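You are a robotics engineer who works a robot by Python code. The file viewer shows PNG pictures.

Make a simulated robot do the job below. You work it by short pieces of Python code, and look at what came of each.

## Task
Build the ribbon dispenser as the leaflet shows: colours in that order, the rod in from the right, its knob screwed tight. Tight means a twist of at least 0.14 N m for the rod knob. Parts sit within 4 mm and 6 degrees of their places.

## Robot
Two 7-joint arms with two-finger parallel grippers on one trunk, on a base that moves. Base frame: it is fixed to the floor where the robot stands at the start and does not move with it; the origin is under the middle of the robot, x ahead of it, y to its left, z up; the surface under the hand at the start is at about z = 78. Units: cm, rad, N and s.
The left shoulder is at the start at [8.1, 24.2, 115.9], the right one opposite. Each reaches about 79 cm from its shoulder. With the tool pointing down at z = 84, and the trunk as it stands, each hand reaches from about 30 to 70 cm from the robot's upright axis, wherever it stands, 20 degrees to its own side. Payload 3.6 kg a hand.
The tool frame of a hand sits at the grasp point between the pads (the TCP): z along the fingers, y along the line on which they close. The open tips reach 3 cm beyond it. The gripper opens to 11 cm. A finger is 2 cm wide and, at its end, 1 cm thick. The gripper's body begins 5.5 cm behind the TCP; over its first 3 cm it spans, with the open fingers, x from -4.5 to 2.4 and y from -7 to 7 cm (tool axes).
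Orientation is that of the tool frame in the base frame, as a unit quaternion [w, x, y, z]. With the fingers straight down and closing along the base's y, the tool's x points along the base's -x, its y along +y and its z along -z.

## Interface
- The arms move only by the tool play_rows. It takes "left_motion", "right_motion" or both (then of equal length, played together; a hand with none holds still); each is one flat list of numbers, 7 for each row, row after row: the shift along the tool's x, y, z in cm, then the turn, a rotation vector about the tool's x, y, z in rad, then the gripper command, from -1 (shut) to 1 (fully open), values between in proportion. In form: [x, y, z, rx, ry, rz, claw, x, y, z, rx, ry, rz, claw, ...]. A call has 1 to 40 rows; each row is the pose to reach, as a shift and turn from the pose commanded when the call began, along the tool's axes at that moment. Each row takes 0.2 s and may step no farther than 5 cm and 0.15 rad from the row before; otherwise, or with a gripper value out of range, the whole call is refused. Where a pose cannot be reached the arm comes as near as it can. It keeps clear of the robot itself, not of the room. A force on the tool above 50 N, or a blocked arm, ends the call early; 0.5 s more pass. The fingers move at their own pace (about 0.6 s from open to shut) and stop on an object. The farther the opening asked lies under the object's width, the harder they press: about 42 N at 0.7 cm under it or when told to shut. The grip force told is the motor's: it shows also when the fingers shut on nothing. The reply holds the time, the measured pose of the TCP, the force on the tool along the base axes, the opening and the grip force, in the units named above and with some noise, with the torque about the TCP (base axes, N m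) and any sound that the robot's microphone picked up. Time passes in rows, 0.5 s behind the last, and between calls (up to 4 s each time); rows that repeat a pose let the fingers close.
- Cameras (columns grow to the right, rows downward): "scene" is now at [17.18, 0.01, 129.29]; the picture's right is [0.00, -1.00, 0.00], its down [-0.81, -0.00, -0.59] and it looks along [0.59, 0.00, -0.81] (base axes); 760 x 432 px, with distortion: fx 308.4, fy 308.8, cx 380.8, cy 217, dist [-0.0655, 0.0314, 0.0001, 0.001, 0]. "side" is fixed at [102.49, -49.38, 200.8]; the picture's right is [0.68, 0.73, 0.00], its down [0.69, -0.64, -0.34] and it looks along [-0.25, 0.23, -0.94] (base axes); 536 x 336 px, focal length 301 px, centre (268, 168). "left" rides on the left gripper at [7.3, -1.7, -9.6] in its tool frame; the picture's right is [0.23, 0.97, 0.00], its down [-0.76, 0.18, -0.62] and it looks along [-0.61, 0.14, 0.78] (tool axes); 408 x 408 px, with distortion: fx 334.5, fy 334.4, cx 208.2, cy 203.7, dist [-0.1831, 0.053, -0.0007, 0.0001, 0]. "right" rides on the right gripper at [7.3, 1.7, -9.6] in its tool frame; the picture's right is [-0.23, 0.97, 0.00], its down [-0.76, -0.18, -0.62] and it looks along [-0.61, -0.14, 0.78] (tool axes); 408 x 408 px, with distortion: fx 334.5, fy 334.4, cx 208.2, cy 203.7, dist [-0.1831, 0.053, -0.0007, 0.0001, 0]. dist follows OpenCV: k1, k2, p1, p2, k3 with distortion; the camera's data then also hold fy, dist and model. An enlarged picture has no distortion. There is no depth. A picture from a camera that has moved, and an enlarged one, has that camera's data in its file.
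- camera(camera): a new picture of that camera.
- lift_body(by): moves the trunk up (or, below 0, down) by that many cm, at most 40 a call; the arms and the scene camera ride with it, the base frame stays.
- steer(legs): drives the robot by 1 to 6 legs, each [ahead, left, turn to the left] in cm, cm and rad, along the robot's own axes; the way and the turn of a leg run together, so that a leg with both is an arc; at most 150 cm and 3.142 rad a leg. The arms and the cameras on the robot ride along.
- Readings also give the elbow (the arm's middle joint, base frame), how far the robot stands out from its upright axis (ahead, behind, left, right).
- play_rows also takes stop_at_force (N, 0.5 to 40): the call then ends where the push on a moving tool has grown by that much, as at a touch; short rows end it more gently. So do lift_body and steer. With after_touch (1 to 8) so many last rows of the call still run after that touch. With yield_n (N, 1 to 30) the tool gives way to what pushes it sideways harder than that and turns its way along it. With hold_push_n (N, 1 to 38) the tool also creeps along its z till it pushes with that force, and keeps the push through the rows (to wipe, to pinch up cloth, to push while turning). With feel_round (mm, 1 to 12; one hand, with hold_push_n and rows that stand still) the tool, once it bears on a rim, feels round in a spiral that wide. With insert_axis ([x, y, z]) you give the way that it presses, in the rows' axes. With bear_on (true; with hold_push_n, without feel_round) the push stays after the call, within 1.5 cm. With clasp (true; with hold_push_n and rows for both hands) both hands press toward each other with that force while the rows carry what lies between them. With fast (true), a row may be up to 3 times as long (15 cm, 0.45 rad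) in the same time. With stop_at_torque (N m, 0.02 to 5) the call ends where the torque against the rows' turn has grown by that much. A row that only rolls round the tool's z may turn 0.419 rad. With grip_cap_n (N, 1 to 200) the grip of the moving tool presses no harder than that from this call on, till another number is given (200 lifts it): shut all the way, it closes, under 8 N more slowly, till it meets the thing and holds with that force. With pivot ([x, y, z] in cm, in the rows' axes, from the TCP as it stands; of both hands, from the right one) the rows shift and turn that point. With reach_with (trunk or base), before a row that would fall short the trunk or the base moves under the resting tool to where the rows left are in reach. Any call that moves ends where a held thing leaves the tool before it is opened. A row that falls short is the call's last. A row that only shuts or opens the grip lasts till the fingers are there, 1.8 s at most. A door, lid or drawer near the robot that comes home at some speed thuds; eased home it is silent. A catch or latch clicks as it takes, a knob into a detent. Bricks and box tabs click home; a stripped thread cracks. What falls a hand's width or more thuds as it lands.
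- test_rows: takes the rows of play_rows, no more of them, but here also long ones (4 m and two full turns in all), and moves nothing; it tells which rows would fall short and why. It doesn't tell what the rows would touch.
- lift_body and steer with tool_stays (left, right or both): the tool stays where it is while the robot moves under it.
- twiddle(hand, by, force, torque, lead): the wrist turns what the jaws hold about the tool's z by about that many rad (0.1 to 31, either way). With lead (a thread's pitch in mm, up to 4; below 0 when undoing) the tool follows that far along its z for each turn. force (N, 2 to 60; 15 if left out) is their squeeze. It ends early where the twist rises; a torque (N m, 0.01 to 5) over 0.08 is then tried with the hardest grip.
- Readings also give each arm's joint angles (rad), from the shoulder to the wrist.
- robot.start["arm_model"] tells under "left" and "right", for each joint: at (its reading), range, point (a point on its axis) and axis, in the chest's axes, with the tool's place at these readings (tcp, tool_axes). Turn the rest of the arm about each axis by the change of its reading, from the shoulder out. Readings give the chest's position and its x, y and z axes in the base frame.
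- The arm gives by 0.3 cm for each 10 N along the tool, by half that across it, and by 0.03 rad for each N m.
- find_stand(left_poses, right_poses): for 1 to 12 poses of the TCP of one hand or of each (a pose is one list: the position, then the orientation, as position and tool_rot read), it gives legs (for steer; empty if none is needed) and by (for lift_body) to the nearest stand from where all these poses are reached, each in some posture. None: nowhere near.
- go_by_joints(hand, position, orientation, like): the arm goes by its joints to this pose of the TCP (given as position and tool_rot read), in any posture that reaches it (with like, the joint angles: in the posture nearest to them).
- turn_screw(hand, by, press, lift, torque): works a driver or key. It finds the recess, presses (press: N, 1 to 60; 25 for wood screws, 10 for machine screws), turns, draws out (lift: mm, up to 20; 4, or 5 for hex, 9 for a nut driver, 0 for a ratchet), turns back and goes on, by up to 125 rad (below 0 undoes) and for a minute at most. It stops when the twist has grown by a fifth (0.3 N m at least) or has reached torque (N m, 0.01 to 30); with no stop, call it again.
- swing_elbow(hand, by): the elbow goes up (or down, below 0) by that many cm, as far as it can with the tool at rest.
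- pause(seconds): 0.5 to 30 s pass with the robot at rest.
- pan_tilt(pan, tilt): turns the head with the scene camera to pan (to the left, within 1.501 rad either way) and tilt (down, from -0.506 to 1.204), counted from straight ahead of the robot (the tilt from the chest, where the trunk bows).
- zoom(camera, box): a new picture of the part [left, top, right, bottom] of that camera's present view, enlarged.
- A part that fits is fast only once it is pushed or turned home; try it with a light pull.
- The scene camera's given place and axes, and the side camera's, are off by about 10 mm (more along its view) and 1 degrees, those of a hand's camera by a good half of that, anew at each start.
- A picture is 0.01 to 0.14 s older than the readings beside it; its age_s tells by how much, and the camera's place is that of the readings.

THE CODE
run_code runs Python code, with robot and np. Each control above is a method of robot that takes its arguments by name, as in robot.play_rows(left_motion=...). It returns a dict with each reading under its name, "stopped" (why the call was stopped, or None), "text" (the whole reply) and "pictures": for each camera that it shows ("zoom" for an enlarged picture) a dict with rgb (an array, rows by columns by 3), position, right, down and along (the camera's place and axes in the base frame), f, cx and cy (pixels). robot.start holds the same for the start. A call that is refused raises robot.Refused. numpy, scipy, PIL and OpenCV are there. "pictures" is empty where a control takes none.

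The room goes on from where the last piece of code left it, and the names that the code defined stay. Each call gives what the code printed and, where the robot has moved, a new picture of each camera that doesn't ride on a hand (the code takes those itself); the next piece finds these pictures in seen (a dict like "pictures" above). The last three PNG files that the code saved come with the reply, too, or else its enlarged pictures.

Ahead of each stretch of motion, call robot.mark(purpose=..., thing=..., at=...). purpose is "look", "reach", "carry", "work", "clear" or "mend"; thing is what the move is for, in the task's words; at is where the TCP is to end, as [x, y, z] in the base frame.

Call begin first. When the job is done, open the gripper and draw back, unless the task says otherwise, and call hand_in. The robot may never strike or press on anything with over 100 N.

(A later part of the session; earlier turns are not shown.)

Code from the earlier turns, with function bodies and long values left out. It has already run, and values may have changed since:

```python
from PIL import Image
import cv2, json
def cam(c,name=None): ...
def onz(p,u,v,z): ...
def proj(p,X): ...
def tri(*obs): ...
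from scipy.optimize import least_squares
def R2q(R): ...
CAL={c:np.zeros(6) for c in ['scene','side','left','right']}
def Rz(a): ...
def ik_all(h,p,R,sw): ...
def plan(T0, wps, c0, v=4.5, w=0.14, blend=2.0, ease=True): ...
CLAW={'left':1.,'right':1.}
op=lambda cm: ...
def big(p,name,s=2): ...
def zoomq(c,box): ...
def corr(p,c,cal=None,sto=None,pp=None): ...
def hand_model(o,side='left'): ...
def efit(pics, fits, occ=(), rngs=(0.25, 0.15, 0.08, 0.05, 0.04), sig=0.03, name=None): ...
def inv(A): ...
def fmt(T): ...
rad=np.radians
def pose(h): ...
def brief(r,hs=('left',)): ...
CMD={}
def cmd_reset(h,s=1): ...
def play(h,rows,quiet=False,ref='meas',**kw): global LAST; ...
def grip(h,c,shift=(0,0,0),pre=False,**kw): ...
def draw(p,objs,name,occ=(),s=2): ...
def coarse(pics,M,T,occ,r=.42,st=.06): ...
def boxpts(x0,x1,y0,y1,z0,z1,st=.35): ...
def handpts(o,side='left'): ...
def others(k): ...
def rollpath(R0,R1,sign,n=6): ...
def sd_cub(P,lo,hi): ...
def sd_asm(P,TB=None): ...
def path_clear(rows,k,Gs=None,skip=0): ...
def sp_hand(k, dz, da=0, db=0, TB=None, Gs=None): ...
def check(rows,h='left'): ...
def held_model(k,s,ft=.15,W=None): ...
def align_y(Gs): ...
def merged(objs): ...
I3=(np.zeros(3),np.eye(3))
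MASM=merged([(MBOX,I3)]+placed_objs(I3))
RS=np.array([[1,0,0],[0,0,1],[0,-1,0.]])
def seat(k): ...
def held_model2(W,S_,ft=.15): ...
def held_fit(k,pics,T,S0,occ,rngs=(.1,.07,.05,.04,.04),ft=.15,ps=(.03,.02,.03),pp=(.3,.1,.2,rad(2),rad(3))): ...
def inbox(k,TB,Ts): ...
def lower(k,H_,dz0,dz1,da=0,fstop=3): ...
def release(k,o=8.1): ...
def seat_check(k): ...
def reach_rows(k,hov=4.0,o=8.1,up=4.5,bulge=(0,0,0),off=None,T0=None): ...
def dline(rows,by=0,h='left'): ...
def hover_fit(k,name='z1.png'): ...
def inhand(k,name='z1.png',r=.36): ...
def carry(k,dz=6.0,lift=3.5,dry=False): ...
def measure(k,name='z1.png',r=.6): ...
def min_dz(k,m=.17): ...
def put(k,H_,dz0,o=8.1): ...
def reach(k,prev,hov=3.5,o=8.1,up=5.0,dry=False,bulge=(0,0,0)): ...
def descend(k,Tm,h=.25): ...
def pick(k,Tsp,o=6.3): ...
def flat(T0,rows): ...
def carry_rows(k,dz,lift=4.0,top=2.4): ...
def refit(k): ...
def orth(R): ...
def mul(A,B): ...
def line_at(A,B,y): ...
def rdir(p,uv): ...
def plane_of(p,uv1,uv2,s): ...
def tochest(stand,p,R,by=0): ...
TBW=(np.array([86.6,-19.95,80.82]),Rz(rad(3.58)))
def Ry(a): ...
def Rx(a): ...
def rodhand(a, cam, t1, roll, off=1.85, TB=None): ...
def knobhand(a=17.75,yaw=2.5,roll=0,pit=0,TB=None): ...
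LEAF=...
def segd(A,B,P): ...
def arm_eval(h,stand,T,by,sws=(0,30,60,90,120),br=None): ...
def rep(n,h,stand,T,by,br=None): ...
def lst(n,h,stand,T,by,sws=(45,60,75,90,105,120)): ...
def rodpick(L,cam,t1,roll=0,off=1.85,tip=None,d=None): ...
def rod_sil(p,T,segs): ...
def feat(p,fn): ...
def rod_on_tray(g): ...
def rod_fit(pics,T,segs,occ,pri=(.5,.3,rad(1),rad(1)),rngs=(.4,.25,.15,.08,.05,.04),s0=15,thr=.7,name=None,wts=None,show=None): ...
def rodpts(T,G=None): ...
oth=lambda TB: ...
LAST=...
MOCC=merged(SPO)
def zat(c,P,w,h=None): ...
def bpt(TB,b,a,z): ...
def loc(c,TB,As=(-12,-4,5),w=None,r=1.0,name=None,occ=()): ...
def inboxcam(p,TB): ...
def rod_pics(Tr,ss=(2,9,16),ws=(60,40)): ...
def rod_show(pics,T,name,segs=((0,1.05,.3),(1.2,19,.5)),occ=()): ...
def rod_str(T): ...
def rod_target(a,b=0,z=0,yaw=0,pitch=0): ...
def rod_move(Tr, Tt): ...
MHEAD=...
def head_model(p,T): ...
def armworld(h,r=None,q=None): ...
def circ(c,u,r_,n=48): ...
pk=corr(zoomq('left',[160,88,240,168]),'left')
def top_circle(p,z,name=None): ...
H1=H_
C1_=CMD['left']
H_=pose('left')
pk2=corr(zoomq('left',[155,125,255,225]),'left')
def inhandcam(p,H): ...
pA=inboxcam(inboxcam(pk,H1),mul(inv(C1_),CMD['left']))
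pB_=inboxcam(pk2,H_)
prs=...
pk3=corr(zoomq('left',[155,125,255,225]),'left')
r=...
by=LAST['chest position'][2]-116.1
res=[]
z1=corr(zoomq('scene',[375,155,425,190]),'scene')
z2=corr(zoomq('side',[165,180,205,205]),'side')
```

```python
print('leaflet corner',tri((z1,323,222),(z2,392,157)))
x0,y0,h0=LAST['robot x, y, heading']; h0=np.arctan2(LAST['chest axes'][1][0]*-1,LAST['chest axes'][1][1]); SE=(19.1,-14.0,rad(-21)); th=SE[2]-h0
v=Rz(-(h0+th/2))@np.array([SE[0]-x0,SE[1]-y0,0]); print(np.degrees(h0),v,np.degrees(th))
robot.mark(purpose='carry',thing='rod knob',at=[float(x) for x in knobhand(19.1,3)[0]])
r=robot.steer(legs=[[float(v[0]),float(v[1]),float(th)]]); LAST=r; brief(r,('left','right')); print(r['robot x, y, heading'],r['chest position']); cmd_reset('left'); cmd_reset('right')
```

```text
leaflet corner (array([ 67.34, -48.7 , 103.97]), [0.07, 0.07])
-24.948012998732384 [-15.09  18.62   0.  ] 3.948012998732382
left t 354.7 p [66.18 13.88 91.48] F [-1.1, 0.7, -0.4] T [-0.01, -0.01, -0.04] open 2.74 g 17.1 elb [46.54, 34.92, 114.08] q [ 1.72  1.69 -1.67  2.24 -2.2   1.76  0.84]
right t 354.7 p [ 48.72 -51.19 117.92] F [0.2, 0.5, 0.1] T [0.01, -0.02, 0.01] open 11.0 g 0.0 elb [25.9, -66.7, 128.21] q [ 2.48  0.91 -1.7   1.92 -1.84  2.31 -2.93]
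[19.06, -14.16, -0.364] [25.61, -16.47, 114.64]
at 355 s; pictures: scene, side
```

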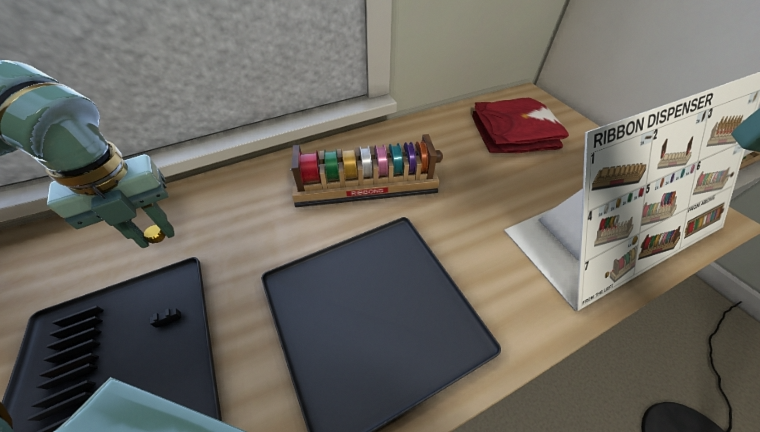

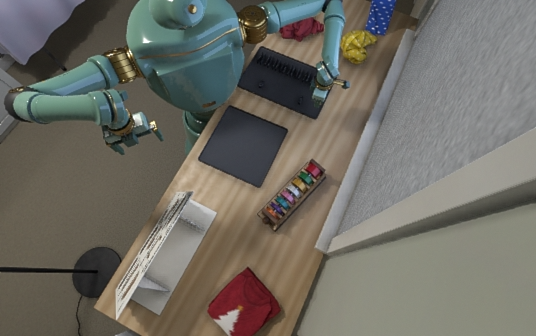

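```python
TBc=loc('scene',TBW,As=(-9,0,9),r=.75,name='a.png')
LEAF=LEAF+np.array([.7,.15,.5]); st=LAST['robot x, y, heading']; by=LAST['chest position'][2]-116.1
def sd_sill(P):
    n=P[:,:2]@[.927,.375]; d=np.hypot(np.maximum(88.8-n,0),np.maximum(P[:,2]-85,0)); return np.minimum(d,94.5-n)
def sols(h,T,sw,br):
    pc,Rc,c,M=tochest(st,*T,by); s=[x for x in ik_all(h,pc,Rc,rad(sw)) if np.sign(x[0][5])==br]; return max(s,key=lambda x:x[1])[:2]
def sim(h,q0,q1,o=4.2,n=13):
    for s in np.linspace(0,1,n):
        p,R,pts,ax=armworld(h,q=np.array(q0)*(1-s)+np.array(q1)*s); P=handpts(o,h)@R.T+p; W=p-19*R[:,2]; E=pts[3]; S=pts[1]
        from scipy.spatial.distance import cdist
        print('%.2f'%s,p.round(),'z',R[:,2].round(1),'E',E.round(),'leaf hand %.0f arm %.0f | asm %.0f table %.0f sill %.0f'%(cdist(P,LEAF).min(),min(segd(S,E,LEAF)-5.8,segd(E,W,LEAF)-4.5),sd_asm(P,TBW).min(),P[:,2].min()-78,min(sd_sill(P).min(),sd_sill(W[None]).min()-4.8)))
TRh=rodhand(-16.6,-1,13,58); TRhov=(TRh[0]-TRh[1][:,2]*6+[0,0,2.0],TRh[1])
for sw in (60,75,90): print(sw,np.round(sols('right',TRh,sw,-1)[0],2),np.round(sols('right',TRhov,sw,-1)[0],2))
qR=sols('right',TRhov,65,-1)[0]; sim('right',LAST['right_joint angles'],qR,o=11)
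TE=knobhand(19.1,3.3,-38,1.5); TEhov=(TE[0]+TBW[1]@[-4,1.0,2.5],TE[1]); qL=sols('left',TEhov,55,-1)[0]; print(np.round(qL,2),np.round(sols('left',TE,55,-1)[0],2)); sim('left',LAST['left_joint angles'],qL,o=2.8)
```

```text
coarse [16261.55    -0.12     0.12]
 fit 0 n 3392 med 0.015 shift [-0.2   0.01  0.16] rot [ 0.11  0.12 -0.1 ]
scene [ 86.32 -19.82  80.9 ] rot [0.11 0.12 3.48]
60 [ 1.65 -0.09 -2.19  0.98  0.71 -0.84  0.34] [ 1.82  0.04 -2.16  1.41  0.79 -1.11  0.5 ]
75 [ 1.55 -0.03 -1.97  0.98  0.62 -0.91  0.19] [ 1.68  0.12 -1.94  1.41  0.73 -1.2   0.34]
90 [ 1.43 -0.   -1.73  0.98  0.53 -0.96  0.04] [ 1.52  0.16 -1.72  1.41  0.65 -1.28  0.18]
0.00 [ 49. -51. 118.] z [ 0.  0. -1.] E [ 26. -67. 128.] leaf hand 19 arm 34 | asm 44 table 37 sill 63
0.08 [ 52. -48. 116.] z [ 0.   0.1 -1. ] E [ 28. -66. 128.] leaf hand 16 arm 30 | asm 39 table 34 sill 58
0.17 [ 55. -43. 114.] z [ 0.   0.3 -0.9] E [ 31. -65. 128.] leaf hand 15 arm 27 | asm 35 table 31 sill 53
0.25 [ 59. -39. 113.] z [ 0.1  0.5 -0.9] E [ 33. -64. 127.] leaf hand 14 arm 23 | asm 32 table 30 sill 48
0.33 [ 62. -34. 113.] z [ 0.1  0.7 -0.7] E [ 35. -63. 126.] leaf hand 13 arm 20 | asm 29 table 29 sill 43
0.42 [ 66. -31. 112.] z [ 0.2  0.8 -0.6] E [ 38. -62. 125.] leaf hand 13 arm 16 | asm 27 table 30 sill 38
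0.50 [ 70. -28. 111.] z [ 0.4  0.8 -0.4] E [ 40. -61. 124.] leaf hand 13 arm 13 | asm 24 table 31 sill 34
0.58 [ 74. -27. 110.] z [ 0.5  0.8 -0.3] E [ 42. -59. 122.] leaf hand 9 arm 10 | asm 20 table 29 sill 30
0.67 [ 78. -28. 108.] z [ 0.7  0.7 -0.3] E [ 43. -58. 121.] leaf hand 8 arm 8 | asm 16 table 25 sill 28
0.75 [ 81. -29. 104.] z [ 0.8  0.5 -0.3] E [ 45. -56. 119.] leaf hand 8 arm 7 | asm 11 table 20 sill 26
0.83 [ 83. -31.  99.] z [ 0.9  0.3 -0.4] E [ 46. -55. 117.] leaf hand 7 arm 7 | asm 5 table 14 sill 24
0.92 [ 83. -33.  95.] z [ 0.9  0.1 -0.4] E [ 47. -53. 115.] leaf hand 10 arm 7 | asm 1 table 9 sill 23
1.00 [ 81. -35.  90.] z [ 0.8 -0.2 -0.5] E [ 48. -51. 113.] leaf hand 10 arm 8 | asm 2 table 5 sill 22
[ 1.39  1.1  -2.03  1.2  -2.2  -1.38  1.76] [ 1.27  0.9  -1.94  0.82 -2.14 -1.56  1.92]
0.00 [66. 14. 92.] z [ 0.  0. -1.] E [ 47.  35. 114.] leaf hand 56 arm 57 | asm 21 table 11 sill 18
0.08 [71. 13. 90.] z [ 0.2 -0.1 -1. ] E [ 48.  34. 114.] leaf hand 56 arm 57 | asm 18 table 9 sill 15
0.17 [76. 12. 89.] z [ 0.3 -0.1 -0.9] E [ 49.  34. 114.] leaf hand 56 arm 57 | asm 15 table 7 sill 13
0.25 [80. 11. 88.] z [ 0.4 -0.2 -0.9] E [ 51.  33. 113.] leaf hand 56 arm 57 | asm 13 table 6 sill 9
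0.33 [83. 10. 88.] z [ 0.5 -0.3 -0.8] E [ 52.  32. 113.] leaf hand 56 arm 57 | asm 11 table 6 sill 6
0.42 [86.  8. 88.] z [ 0.6 -0.4 -0.7] E [ 53.  32. 112.] leaf hand 56 arm 57 | asm 10 table 6 sill 3
0.50 [88.  7. 88.] z [ 0.7 -0.5 -0.6] E [ 54.  31. 112.] leaf hand 56 arm 57 | asm 8 table 6 sill 2
0.58 [89.  5. 88.] z [ 0.7 -0.6 -0.5] E [ 55.  30. 111.] leaf hand 56 arm 57 | asm 7 table 6 sill 1
0.67 [89.  4. 88.] z [ 0.6 -0.7 -0.3] E [ 56.  29. 111.] leaf hand 55 arm 57 | asm 5 table 6 sill 2
0.75 [88.  2. 88.] z [ 0.6 -0.8 -0.2] E [ 57.  28. 110.] leaf hand 54 arm 57 | asm 4 table 5 sill 2
0.83 [87.  1. 88.] z [ 0.4 -0.9 -0.1] E [ 58.  27. 109.] leaf hand 52 arm 57 | asm 3 table 5 sill 3
0.92 [85.  0. 87.] z [ 0.3 -1.  -0.1] E [ 59.  26. 108.] leaf hand 51 arm 57 | asm 2 table 4 sill 4
1.00 [82. -0. 86.] z [ 0.1 -1.  -0. ] E [ 60.  25. 107.] leaf hand 50 arm 57 | asm 2 table 3 sill 3
at 355 s; pictures: a.png
```

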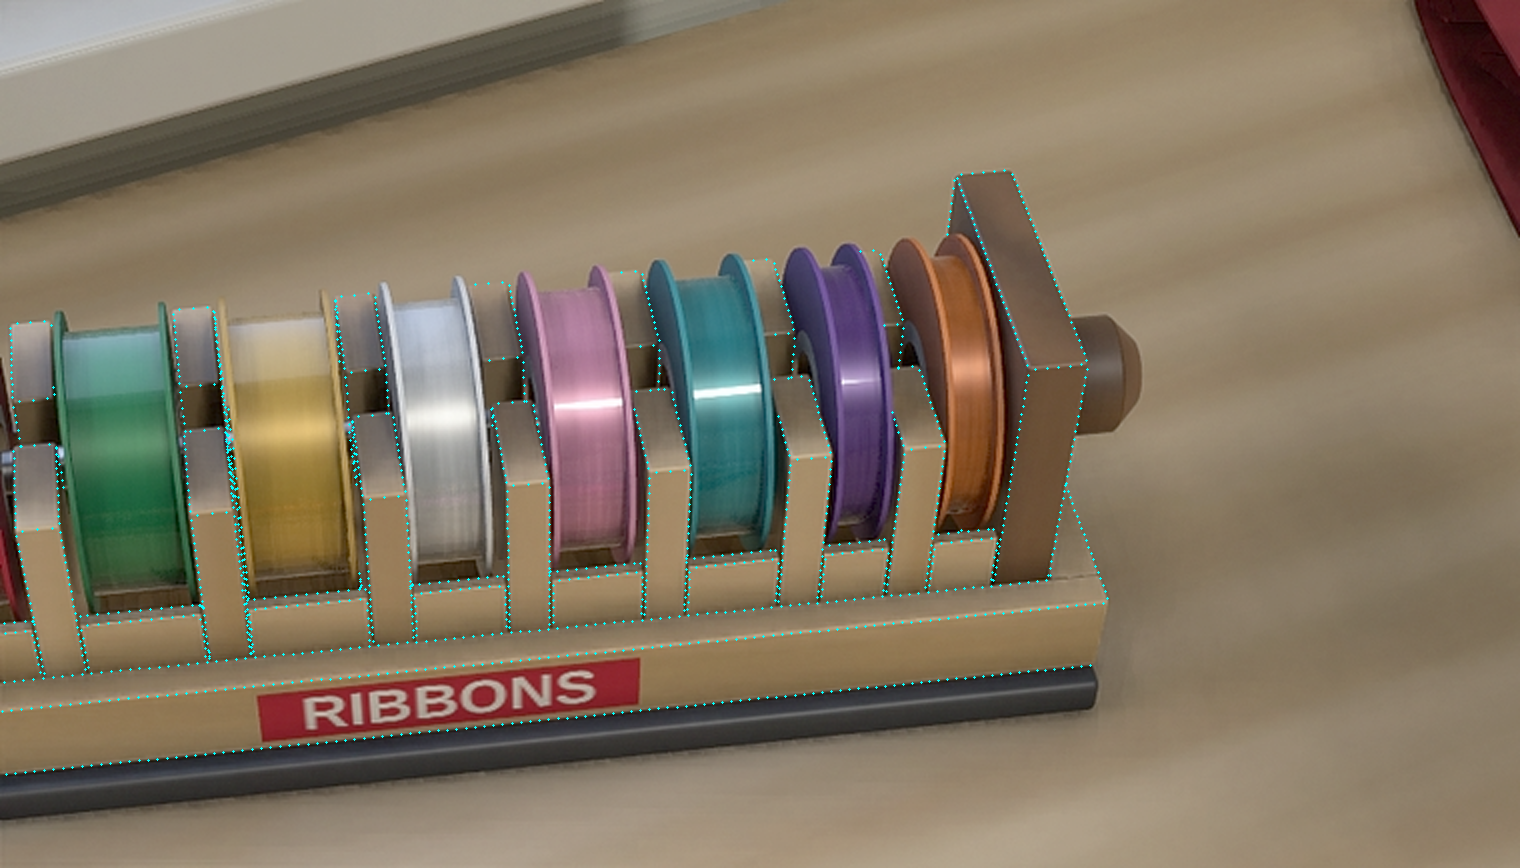

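```python
TRhov=(TRh[0]-TRh[1][:,2]*9+[0,1.0,4.5],TRh[1]); qR=sols('right',TRhov,60,-1)[0]; print(np.round(qR,2)); sim('right',LAST['right_joint angles'],qR,o=11)
TEhov=(TE[0]+TBW[1]@[-11,1.0,4.5],TE[1]); qL=sols('left',TEhov,55,-1)[0]; print(np.round(qL,2)); sim('left',LAST['left_joint angles'],qL,o=2.8)
```

```text
[ 1.92  0.07 -2.12  1.58  0.89 -1.24  0.55]
0.00 [ 49. -51. 118.] z [ 0.  0. -1.] E [ 26. -67. 128.] leaf hand 19 arm 34 | asm 44 table 37 sill 63
0.08 [ 52. -47. 116.] z [ 0.   0.1 -1. ] E [ 28. -66. 128.] leaf hand 17 arm 31 | asm 39 table 34 sill 58
0.17 [ 55. -43. 115.] z [ 0.1  0.3 -0.9] E [ 30. -65. 128.] leaf hand 16 arm 27 | asm 36 table 32 sill 53
0.25 [ 57. -38. 114.] z [ 0.1  0.5 -0.9] E [ 33. -64. 128.] leaf hand 16 arm 24 | asm 33 table 30 sill 48
0.33 [ 60. -33. 114.] z [ 0.1  0.7 -0.7] E [ 35. -63. 127.] leaf hand 15 arm 21 | asm 31 table 30 sill 44
0.42 [ 64. -29. 114.] z [ 0.2  0.8 -0.6] E [ 37. -62. 127.] leaf hand 16 arm 18 | asm 29 table 31 sill 39
0.50 [ 67. -26. 113.] z [ 0.3  0.8 -0.4] E [ 39. -61. 126.] leaf hand 15 arm 16 | asm 27 table 33 sill 35
0.58 [ 72. -25. 112.] z [ 0.5  0.8 -0.3] E [ 41. -59. 125.] leaf hand 12 arm 13 | asm 23 table 31 sill 32
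0.67 [ 75. -25. 110.] z [ 0.7  0.7 -0.3] E [ 43. -58. 124.] leaf hand 12 arm 12 | asm 19 table 27 sill 30
0.75 [ 78. -27. 107.] z [ 0.8  0.5 -0.3] E [ 44. -56. 122.] leaf hand 11 arm 11 | asm 14 table 22 sill 28
0.83 [ 80. -29. 103.] z [ 0.9  0.3 -0.4] E [ 46. -54. 121.] leaf hand 10 arm 10 | asm 9 table 18 sill 26
0.92 [ 80. -31.  98.] z [ 0.9  0.1 -0.4] E [ 47. -53. 119.] leaf hand 8 arm 10 | asm 5 table 13 sill 26
1.00 [ 79. -34.  94.] z [ 0.8 -0.2 -0.5] E [ 48. -51. 118.] leaf hand 8 arm 11 | asm 5 table 9 sill 26
[ 1.53  1.29 -2.17  1.6  -2.25 -1.18  1.55]
0.00 [66. 14. 92.] z [ 0.  0. -1.] E [ 47.  35. 114.] leaf hand 56 arm 57 | asm 21 table 11 sill 18
0.08 [70. 13. 90.] z [ 0.1 -0.1 -1. ] E [ 48.  35. 114.] leaf hand 56 arm 57 | asm 18 table 9 sill 16
0.17 [73. 12. 89.] z [ 0.3 -0.1 -1. ] E [ 48.  34. 114.] leaf hand 56 arm 57 | asm 15 table 7 sill 14
0.25 [77. 10. 88.] z [ 0.4 -0.2 -0.9] E [ 49.  34. 113.] leaf hand 55 arm 57 | asm 13 table 6 sill 12
0.33 [79.  9. 88.] z [ 0.5 -0.3 -0.8] E [ 50.  33. 113.] leaf hand 55 arm 57 | asm 11 table 6 sill 10
0.42 [81.  7. 88.] z [ 0.5 -0.4 -0.7] E [ 51.  33. 113.] leaf hand 54 arm 57 | asm 9 table 6 sill 8
0.50 [82.  5. 88.] z [ 0.6 -0.5 -0.6] E [ 52.  32. 113.] leaf hand 54 arm 57 | asm 7 table 6 sill 8
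0.58 [83.  4. 88.] z [ 0.6 -0.6 -0.5] E [ 53.  32. 112.] leaf hand 53 arm 57 | asm 6 table 6 sill 8
0.67 [83.  2. 88.] z [ 0.6 -0.7 -0.4] E [ 53.  31. 112.] leaf hand 52 arm 57 | asm 4 table 7 sill 8
0.75 [82.  1. 88.] z [ 0.5 -0.8 -0.3] E [ 54.  31. 112.] leaf hand 50 arm 57 | asm 3 table 6 sill 8
0.83 [80.  0. 88.] z [ 0.4 -0.9 -0.2] E [ 55.  30. 111.] leaf hand 49 arm 57 | asm 3 table 6 sill 9
0.92 [77. -1. 89.] z [ 0.3 -1.  -0.1] E [ 55.  30. 111.] leaf hand 48 arm 57 | asm 3 table 5 sill 10
1.00 [75. -1. 88.] z [ 0.1 -1.  -0. ] E [ 56.  29. 110.] leaf hand 47 arm 57 | asm 5 table 5 sill 10
at 355 s; pictures: none, as the robot has not moved
```

```python
robot.mark(purpose='reach',thing='rod head',at=[float(x) for x in TRh[0]])
r=robot.go_by_joints(hand='right',position=[float(x) for x in TRhov[0]],orientation=R2q(TRhov[1]),like=[float(x) for x in qR]); LAST=r; brief(r,('right',)); cmd_reset('right'); CLAW['right']=1.0
p_,R_,pts,axs=armworld('right'); print('arm-leaflet',segd(pts[3],p_-19*R_[:,2],LEAF)-4.5)
big(cam('right'),'b.png',2)
```

```text
right t 359.0 p [ 78.62 -33.76  94.01] F [0.3, -1.0, 0.3] T [-0.02, 0.0, -0.02] open 11.0 g 0.0 elb [47.64, -51.49, 116.72] q [ 1.89  0.1  -2.06  1.6   0.88 -1.29  0.52]
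arm-leaflet 10.77588582767169
at 359 s; pictures: scene, side, b.png
```

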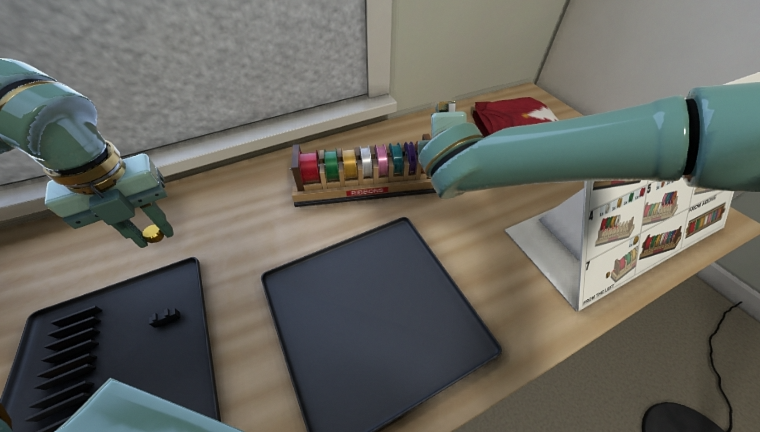

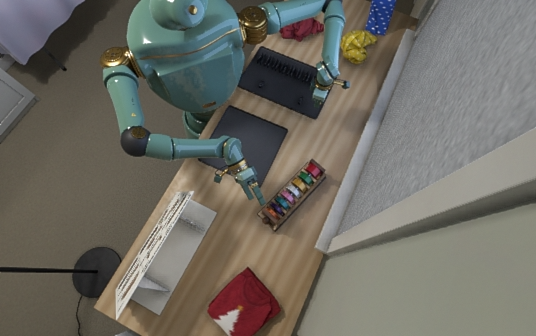

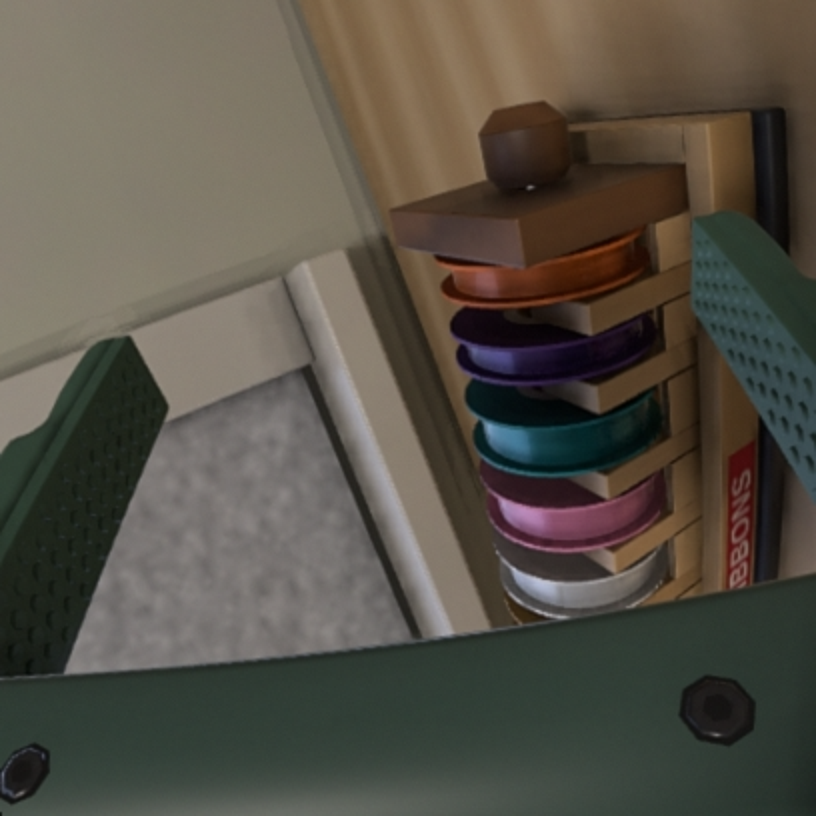

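```python
print(CAL.get('right'),CAL.get('left'))
HR=pose('right'); occ=[(hand_model(11),HR)]
pics=[corr(zoomq('right',b),'right') for b in ([190,40,310,160],[280,40,400,160],[215,130,335,250],[280,190,400,310])]
TBr=coarse(pics,MASM,TBc,occ+[(MOCC,TBc)],r=1.0,st=.125)
TBr,=efit(pics,[(MASM,TBr,[.6,.6,.6,rad(.7),rad(.7),rad(.7)])],occ=occ+[(MOCC,TBr)],rngs=(.3,.2,.12,.08,.05,.04)); print(fmt(TBr))
Thd=mul(TBr,(np.array([0,-15.75,3.0]),RS@np.diag([1,1,1.]))); Thd=(Thd[0],Thd[1]*np.sign(Thd[1][:,2]@TBr[1][:,1])@np.diag([1,np.sign(Thd[1][:,2]@TBr[1][:,1]),1])); ph=[corr(zoomq('right',[228,42,298,112]),'right')]
Thd,=efit(ph,[(head_model(ph[0],Thd),Thd,[.05,.05,.3,1e-4,1e-4,1e-4])],occ=[(MASM,TBr)],rngs=(.15,.1,.06,.04)); hb=mul(inv(TBr),Thd)[0]; print('head centre in box',np.round(hb,2))
pr_=corr(cam('right'),'right'); draw(pr_,[(MASM,TBr),(MHEAD,Thd)],'a.png',occ=occ+[(MOCC,TBr)])
for s in (-1,1): print([np.round(proj(pr_,HR[0]+HR[1]@[x,s*5.5,3.05])[0]*2+1) for x in (1,-1)])
def fing(o):
    P=[]
    for s in (1,-1): P+=[boxpts(-1,1,*sorted((s*o/2,s*(o/2+1.05))),0,3.05,.2),boxpts(-1.12,1.12,*sorted((s*o/2,s*(o/2+1.5))),-5.5,0,.2)]
    return np.vstack(P+[boxpts(-2.4,2.4,-5.9,5.9,-9.5,-5.5,.4),boxpts(-4.5,-2.4,-1.8,1.8,-9.7,-5.7,.4)])
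def sd_end(Q): return np.minimum(sd_cub(Q,[-3.6,-14.5,-2],[3.6,14.5,6.6]),sd_cub(Q,[-4.6,-15.7,-3],[4.6,15.7,0.0]))
for t1,ro,a in ((13,58,-16.6),(10,55,-16.45),(8,52,-16.3),(5,50,-16.15)):
    T=rodhand(a,-1,t1,ro,off=2.0,TB=I3); print(t1,ro,a,[round(sd_end(fing(o)@T[1].T+T[0]).min(),2) for o in (2.7,4.0)],end=' '); rep('R','right',st,rodhand(a,-1,t1,ro,off=2.0),by,br=-1)
```

```text
[-0.06 -0.55  1.78 -0.    0.02  0.  ] [ 0.08 -0.17  1.   -0.01  0.01  0.01]
 coarse [3894.71   -0.25   -0.38]
 fit 0 n 1019 med 0.013 shift [ 0.08  0.02 -0.23] rot [-0.33  0.62 -0.06]
[ 86.65 -20.16  80.73] rot [-0.23  0.73  3.42]
 fit 0 n 136 med 0.010 shift [0.13 0.06 0.06] rot [ 0. -0. -0.]
head centre in box [  0.13 -15.69   2.94]
[array([125., 346.]), array([168., 422.])]
[array([691., 230.]), array([689., 322.])]
13 58 -16.6 [np.float64(-0.04), np.float64(0.09)]   R        d55.6 [0 m-0.51 c11] [30 m-0.07 c9] [60 m0.32 c7] [90 m0.41 c7] [120 m0.39 c7]
10 55 -16.45 [np.float64(0.08), np.float64(-0.05)]   R        d55.6 [0 m-0.50 c10] [30 m-0.06 c8] [60 m0.33 c6] [90 m0.42 c6] [120 m0.40 c7]
8 52 -16.3 [np.float64(0.11), np.float64(-0.03)]   R        d55.8 [0 m-0.50 c10] [30 m-0.05 c8] [60 m0.34 c6] [90 m0.42 c6] [120 m0.40 c6]
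5 50 -16.15 [np.float64(0.19), np.float64(0.04)]   R        d55.9 [0 m-0.50 c9] [30 m-0.05 c7] [60 m0.35 c5] [90 m0.43 c5] [120 m0.41 c6]
at 359 s; pictures: a.png
```

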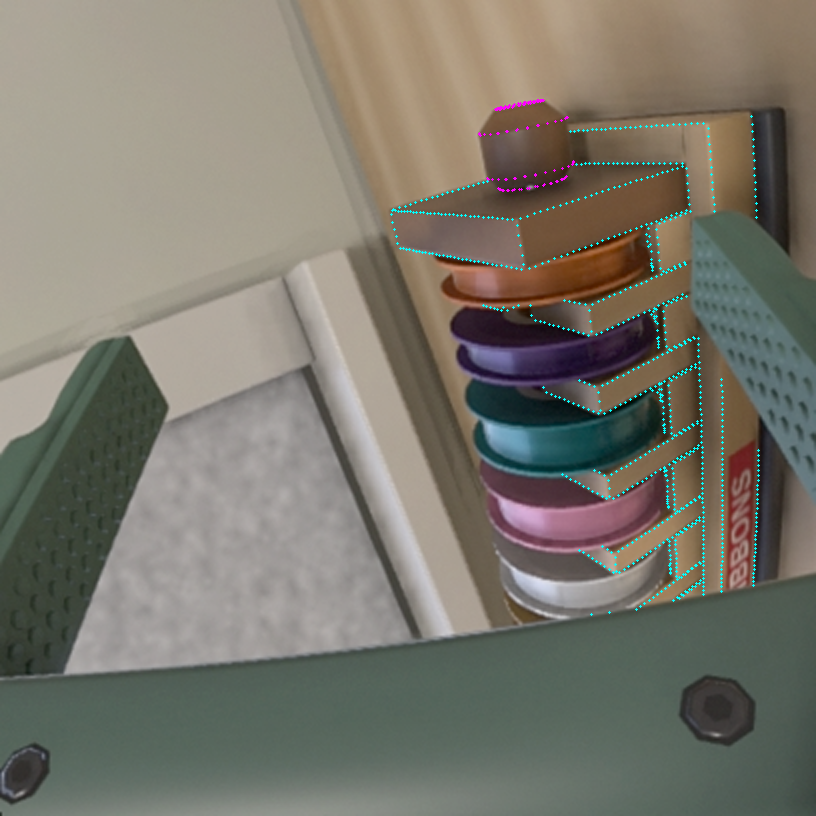

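```python
Tg=rodhand(-16.2,-1,3,48,off=2.0,TB=(TBr[0]+TBr[1]@[.05,0,-.12],TBr[1])); Tg=(Tg[0],Tg[1]); X=mul(CMD['right'],inv(HR)); Tg=mul(X,Tg); zt=Tg[1][:,2]; c=op(4.0)
rows=plan(CMD['right'],[(Tg[0]-zt*5.5+[0,-.4,0],Tg[1],c),(Tg[0]-zt*3.2,Tg[1],c)],1.0,v=2.2,blend=2)
rows=[(p,R,min(cc,op(11-7*min(1,(i+1)/3)))) for i,(p,R,cc) in enumerate(rows)]
Tb=mul(X,TBr); print([round(sd_end((fing((cc+1)*5.5)@R.T+p-Tb[0])@Tb[1]).min(),1) for p,R,cc in rows]); rep('R','right',st,Tg,by,br=-1)
rows2=[(Tg[0]-zt*x,Tg[1],c) for x in (2.7,2.2,1.7,1.2,.7,.3,.08,0)]; print([round(sd_end((fing(4)@R.T+p-Tb[0])@Tb[1]).min(),2) for p,R,cc in rows2])
if check(rows+rows2,'right'):
    robot.mark(purpose='reach',thing='rod head',at=[float(x) for x in Tg[0]])
    r=play('right',rows+rows2,ref='cmd',stop_at_force=3)
    p_,R_,pts,axs=armworld('right'); print('arm-leaflet',segd(pts[3],p_-19*R_[:,2],LEAF)-4.5); big(cam('right'),'b.png',2); big(zoomq('side',[235,195,295,245]),'a.png',2)
```

```text
[np.float64(4.5), np.float64(3.1), np.float64(1.7), np.float64(1.0), np.float64(0.6), np.float64(0.5)]
  R        d56.4 [0 m-0.50 c8] [30 m-0.05 c6] [60 m0.35 c5] [90 m0.43 c4] [120 m0.40 c5]
[np.float64(0.53), np.float64(0.53), np.float64(0.49), np.float64(0.41), np.float64(0.41), np.float64(0.18), np.float64(0.03), np.float64(-0.02)]
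14 every row is in reach
right t 364.6 p [ 85.67 -36.25  85.44] F [-0.2, -0.4, 0.1] T [0.04, -0.04, 0.02] open 4.0 g 0.1 elb [49.0, -47.85, 111.29] q [ 1.72 -0.02 -2.14  1.    1.09 -0.64 -0.16]
  >> ["stopped in row 13 (right hand): the force on the tool changed by as much as was asked; the commanded pose now lies on the row's line, as far along as the tool got"]
arm-leaflet 4.613675198278271
at 365 s; pictures: scene, side, b.png, a.png
```

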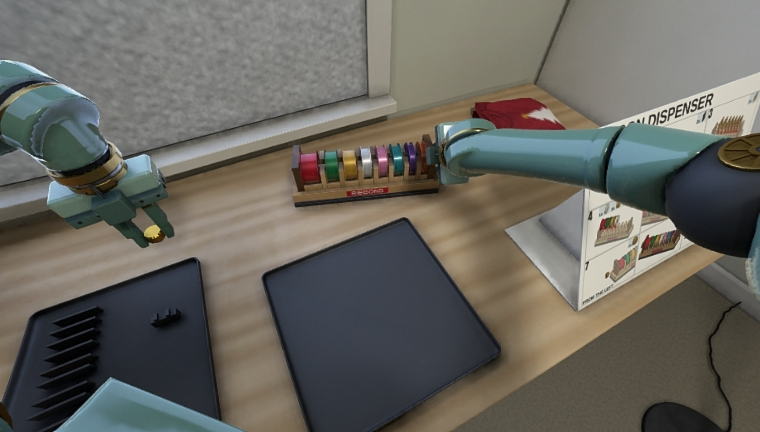

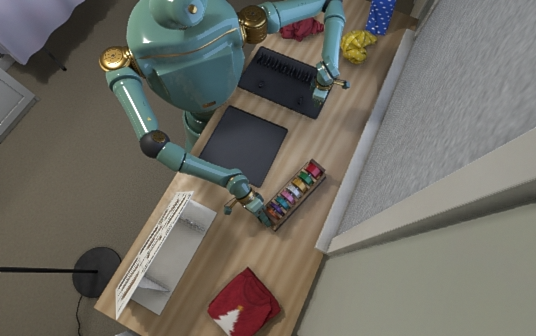

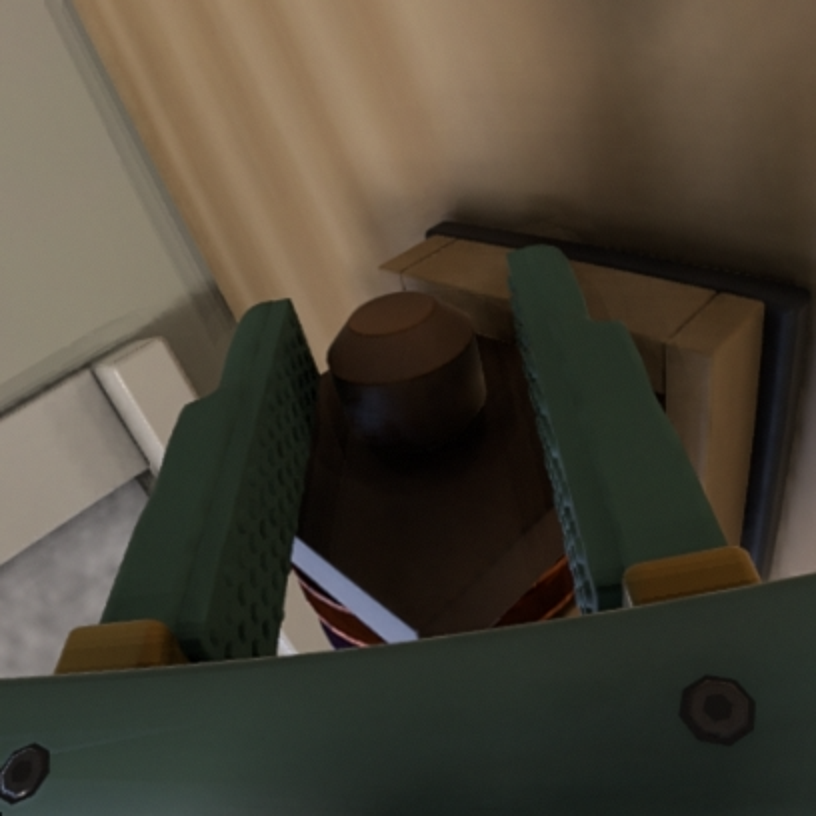

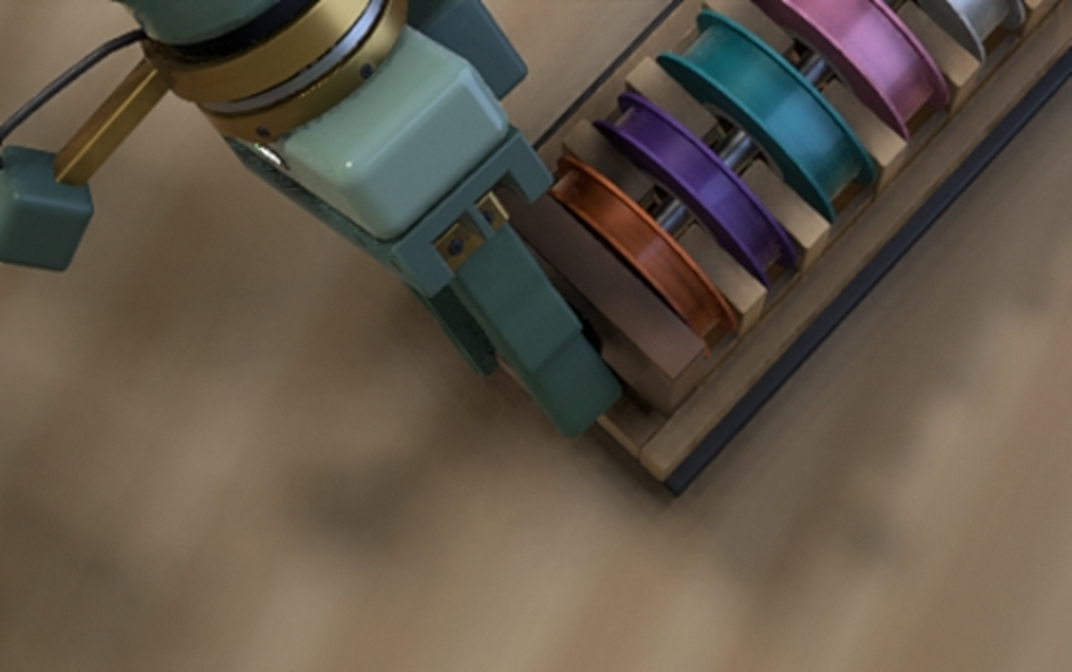

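```python
HR=pose('right'); occ=[(hand_model(4.0),HR)]; ph=[corr(zoomq('right',[155,135,255,235]),'right')]
Thd2=coarse(ph,head_model(ph[0],Thd),Thd,occ,r=.5,st=.05)
Thd2,=efit(ph,[(head_model(ph[0],Thd2),Thd2,[.3,.3,.3,1e-4,1e-4,1e-4])],occ=occ+[(MASM,(TBr[0]+Thd2[0]-Thd[0],TBr[1]))],rngs=(.12,.08,.06,.04),name='a.png'); GHr=mul(inv(HR),Thd2); print('head in hand',np.round(GHr[0],2),np.round(GHr[1][:,2],2))
pr_=corr(zoomq('right',[110,100,310,300]),'right'); im=cv2.resize((255*(pr_['rgb']/255.)**.6).astype(np.uint8),None,fx=3,fy=3,interpolation=cv2.INTER_CUBIC)
for s in (-1,1):
    P=np.array([(x,s*2.0,z) for x in (-1,1) for z in np.arange(-1,3.06,.27)]+[(x,s*2.0,3.05) for x in np.arange(-1,1,.2)]+[(1,s*y,3.05) for y in np.arange(2,3.06,.2)])@HR[1].T+HR[0]
    for u,v in (proj(pr_,P)+.5)*3: cv2.circle(im,(int(u),int(v)),2,(0,255,255),-1)
Image.fromarray(im).save('b.png')
```

```text
coarse [467.64   0.2    0.35]
 fit 0 n 143 med 0.009 shift [0.14 0.06 0.06] rot [ 0. -0. -0.]
head in hand [-0.6  -0.08  2.55] [-1.   -0.   -0.06]
at 365 s; pictures: a.png, b.png
```

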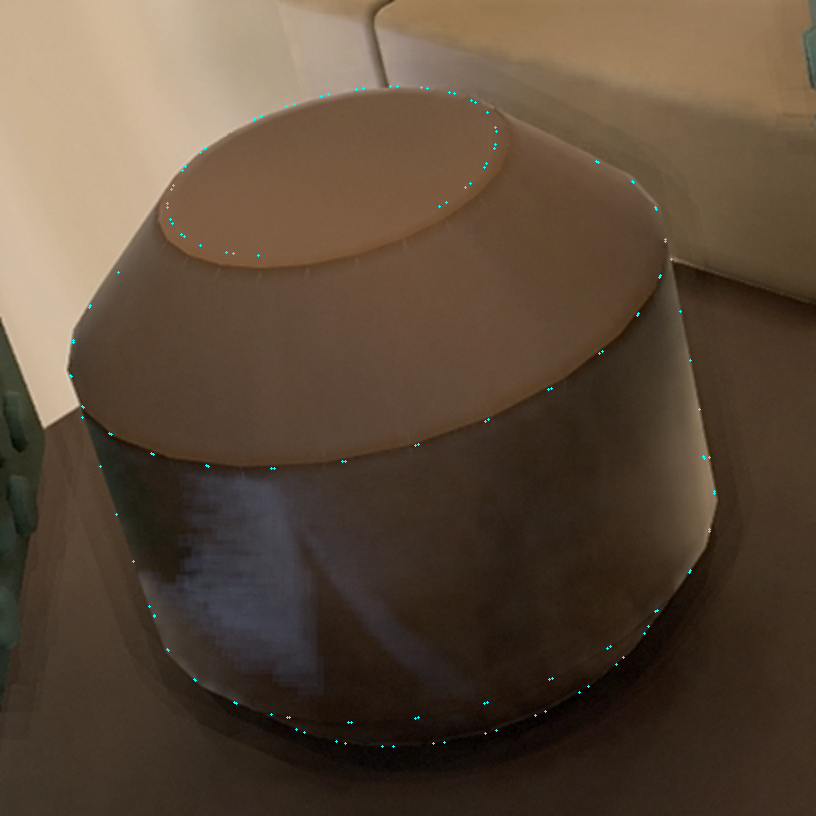

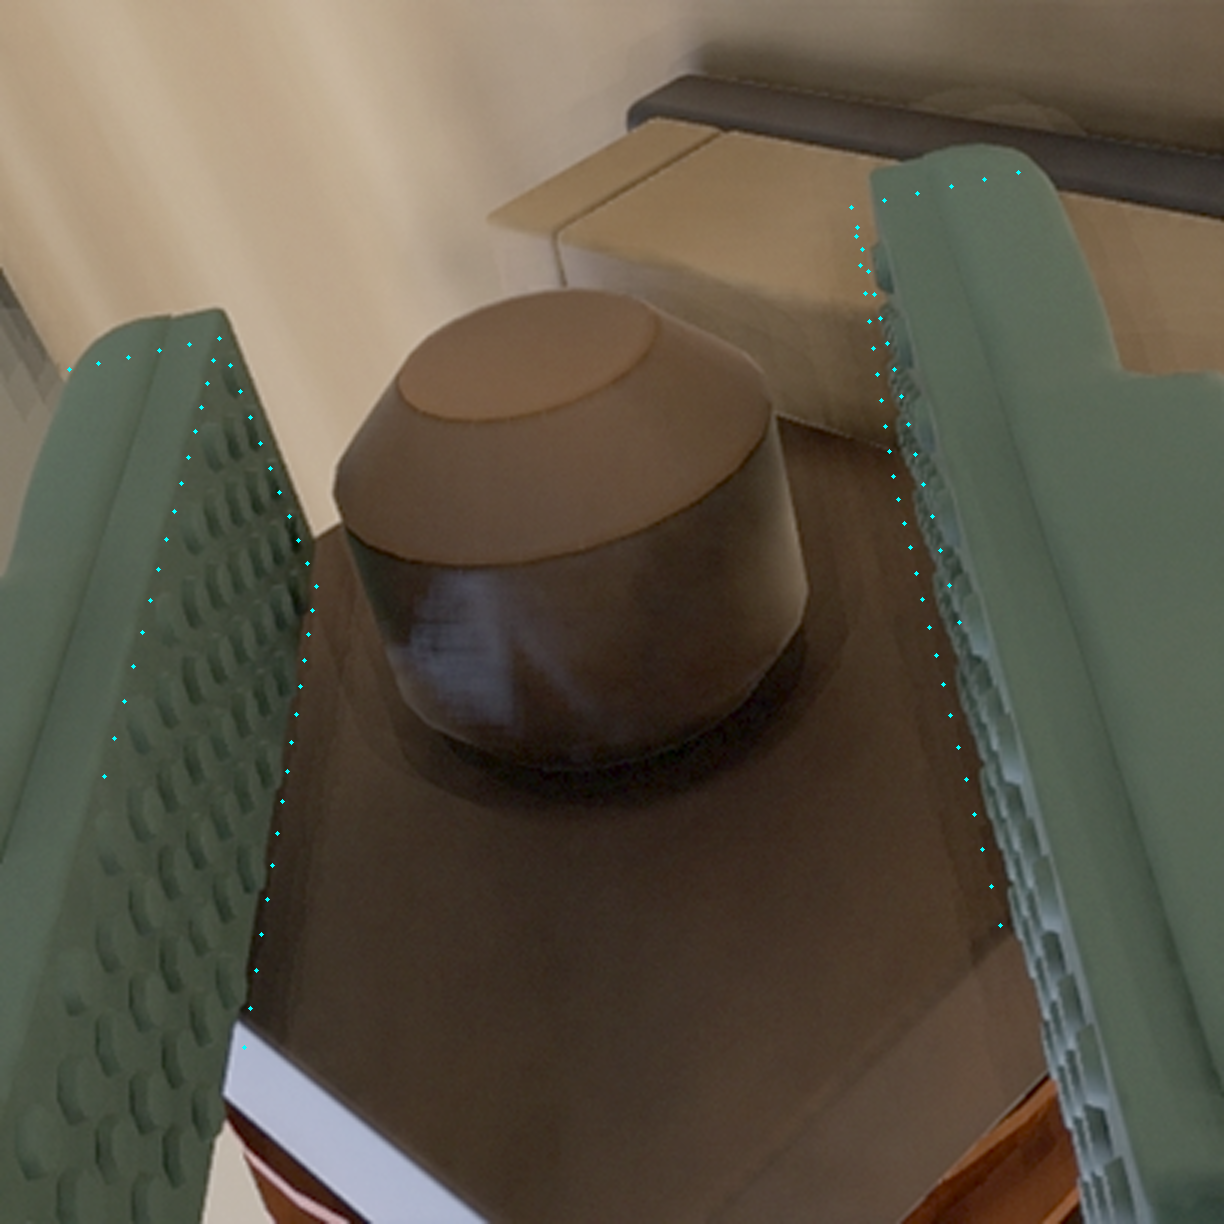

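```python
T0=CMD['right']; sh=lambda v:T0[0]+T0[1]@np.array(v,float)
rows=[(sh([0,-.15,0]),T0[1],op(3.25)),(sh([-.12,-.15,.3]),T0[1],op(3.25)),(sh([-.2,-.15,.55]),T0[1],op(3.25)),(sh([-.2,-.15,.55]),T0[1],op(2.15))]
robot.mark(purpose='reach',thing='rod head',at=[float(x) for x in rows[-1][0]])
r=play('right',rows,ref='cmd'); big(cam('right'),'b.png',2)
TEhov=(TE[0]+TBW[1]@[-11,1.5,6.5],TE[1]); qL=sols('left',TEhov,55,-1)[0]; print(np.round(qL,2)); sim('left',LAST['left_joint angles'],qL,o=2.8,n=9)
```

```text
right t 367.1 p [ 86.26 -35.95  85.28] F [0.1, 0.4, -0.5] T [-0.03, 0.01, -0.07] open 2.66 g 25.4 elb [48.95, -47.78, 110.76] q [ 1.7  -0.04 -2.13  0.96  1.11 -0.63 -0.19]
[ 1.7   1.33 -2.31  1.64 -2.25 -1.17  1.57]
0.00 [66. 14. 92.] z [ 0. -0. -1.] E [ 47.  35. 114.] leaf hand 56 arm 57 | asm 21 table 11 sill 18
0.12 [72. 12. 90.] z [ 0.2 -0.1 -1. ] E [ 48.  35. 114.] leaf hand 56 arm 57 | asm 17 table 8 sill 15
0.25 [76. 10. 89.] z [ 0.4 -0.2 -0.9] E [ 49.  34. 113.] leaf hand 55 arm 57 | asm 13 table 7 sill 12
0.38 [80.  8. 88.] z [ 0.5 -0.4 -0.8] E [ 50.  33. 113.] leaf hand 54 arm 57 | asm 10 table 6 sill 9
0.50 [82.  5. 88.] z [ 0.6 -0.5 -0.6] E [ 52.  33. 113.] leaf hand 53 arm 57 | asm 7 table 7 sill 8
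0.62 [83.  3. 89.] z [ 0.6 -0.7 -0.5] E [ 53.  32. 113.] leaf hand 53 arm 57 | asm 5 table 7 sill 8
0.75 [81.  1. 90.] z [ 0.5 -0.8 -0.3] E [ 54.  31. 112.] leaf hand 50 arm 57 | asm 4 table 8 sill 9
0.88 [79.  0. 90.] z [ 0.3 -0.9 -0.1] E [ 55.  31. 112.] leaf hand 48 arm 57 | asm 4 table 7 sill 10
1.00 [75. -0. 90.] z [ 0.1 -1.  -0. ] E [ 56.  30. 112.] leaf hand 47 arm 57 | asm 6 table 7 sill 11
at 367 s; pictures: scene, side, b.png
```

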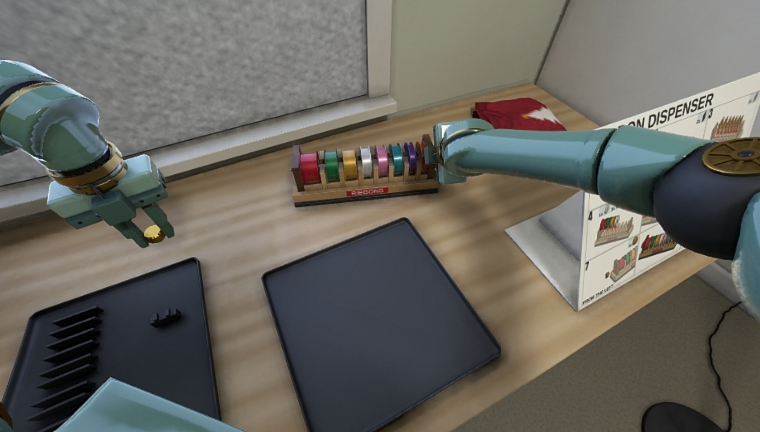

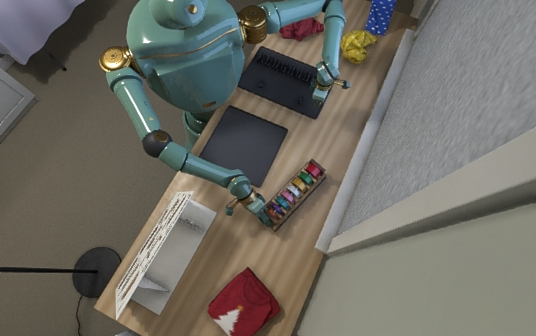

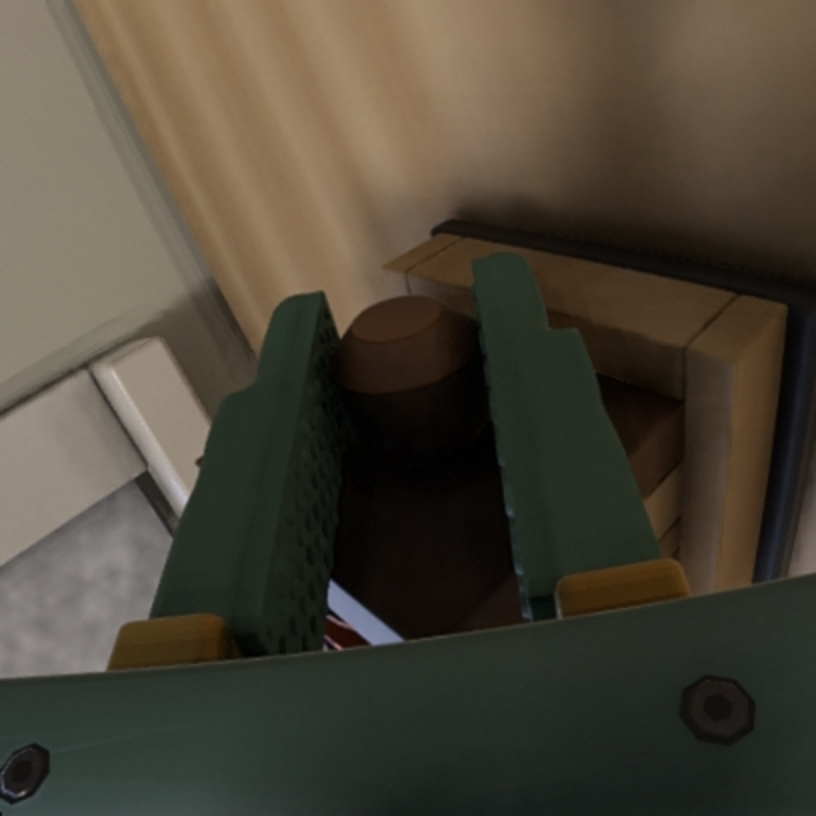

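```python
robot.mark(purpose='carry',thing='rod knob',at=[float(x) for x in TE[0]])
r=robot.go_by_joints(hand='left',position=[float(x) for x in TEhov[0]],orientation=R2q(TEhov[1]),like=[float(x) for x in qL]); LAST=r; brief(r,('left','right')); cmd_reset('left')
big(cam('left'),'b.png',2); pk5=corr(zoomq('left',[155,125,255,225]),'left'); big(pk5,'a.png',2)
```

```text
left t 370.7 p [74.25 -0.02 90.41] F [-0.1, 0.6, -1.0] T [0.02, -0.02, 0.0] open 2.74 g 16.6 elb [54.83, 30.39, 111.68] q [ 1.64  1.36 -2.24  1.67 -2.29 -1.14  1.57]
right t 370.7 p [ 86.27 -35.95  85.29] F [0.6, -0.5, -0.2] T [-0.02, -0.01, -0.05] open 2.66 g 25.2 elb [48.95, -47.78, 110.76] q [ 1.7  -0.04 -2.13  0.96  1.11 -0.63 -0.2 ]
at 371 s; pictures: scene, side, b.png, a.png
```

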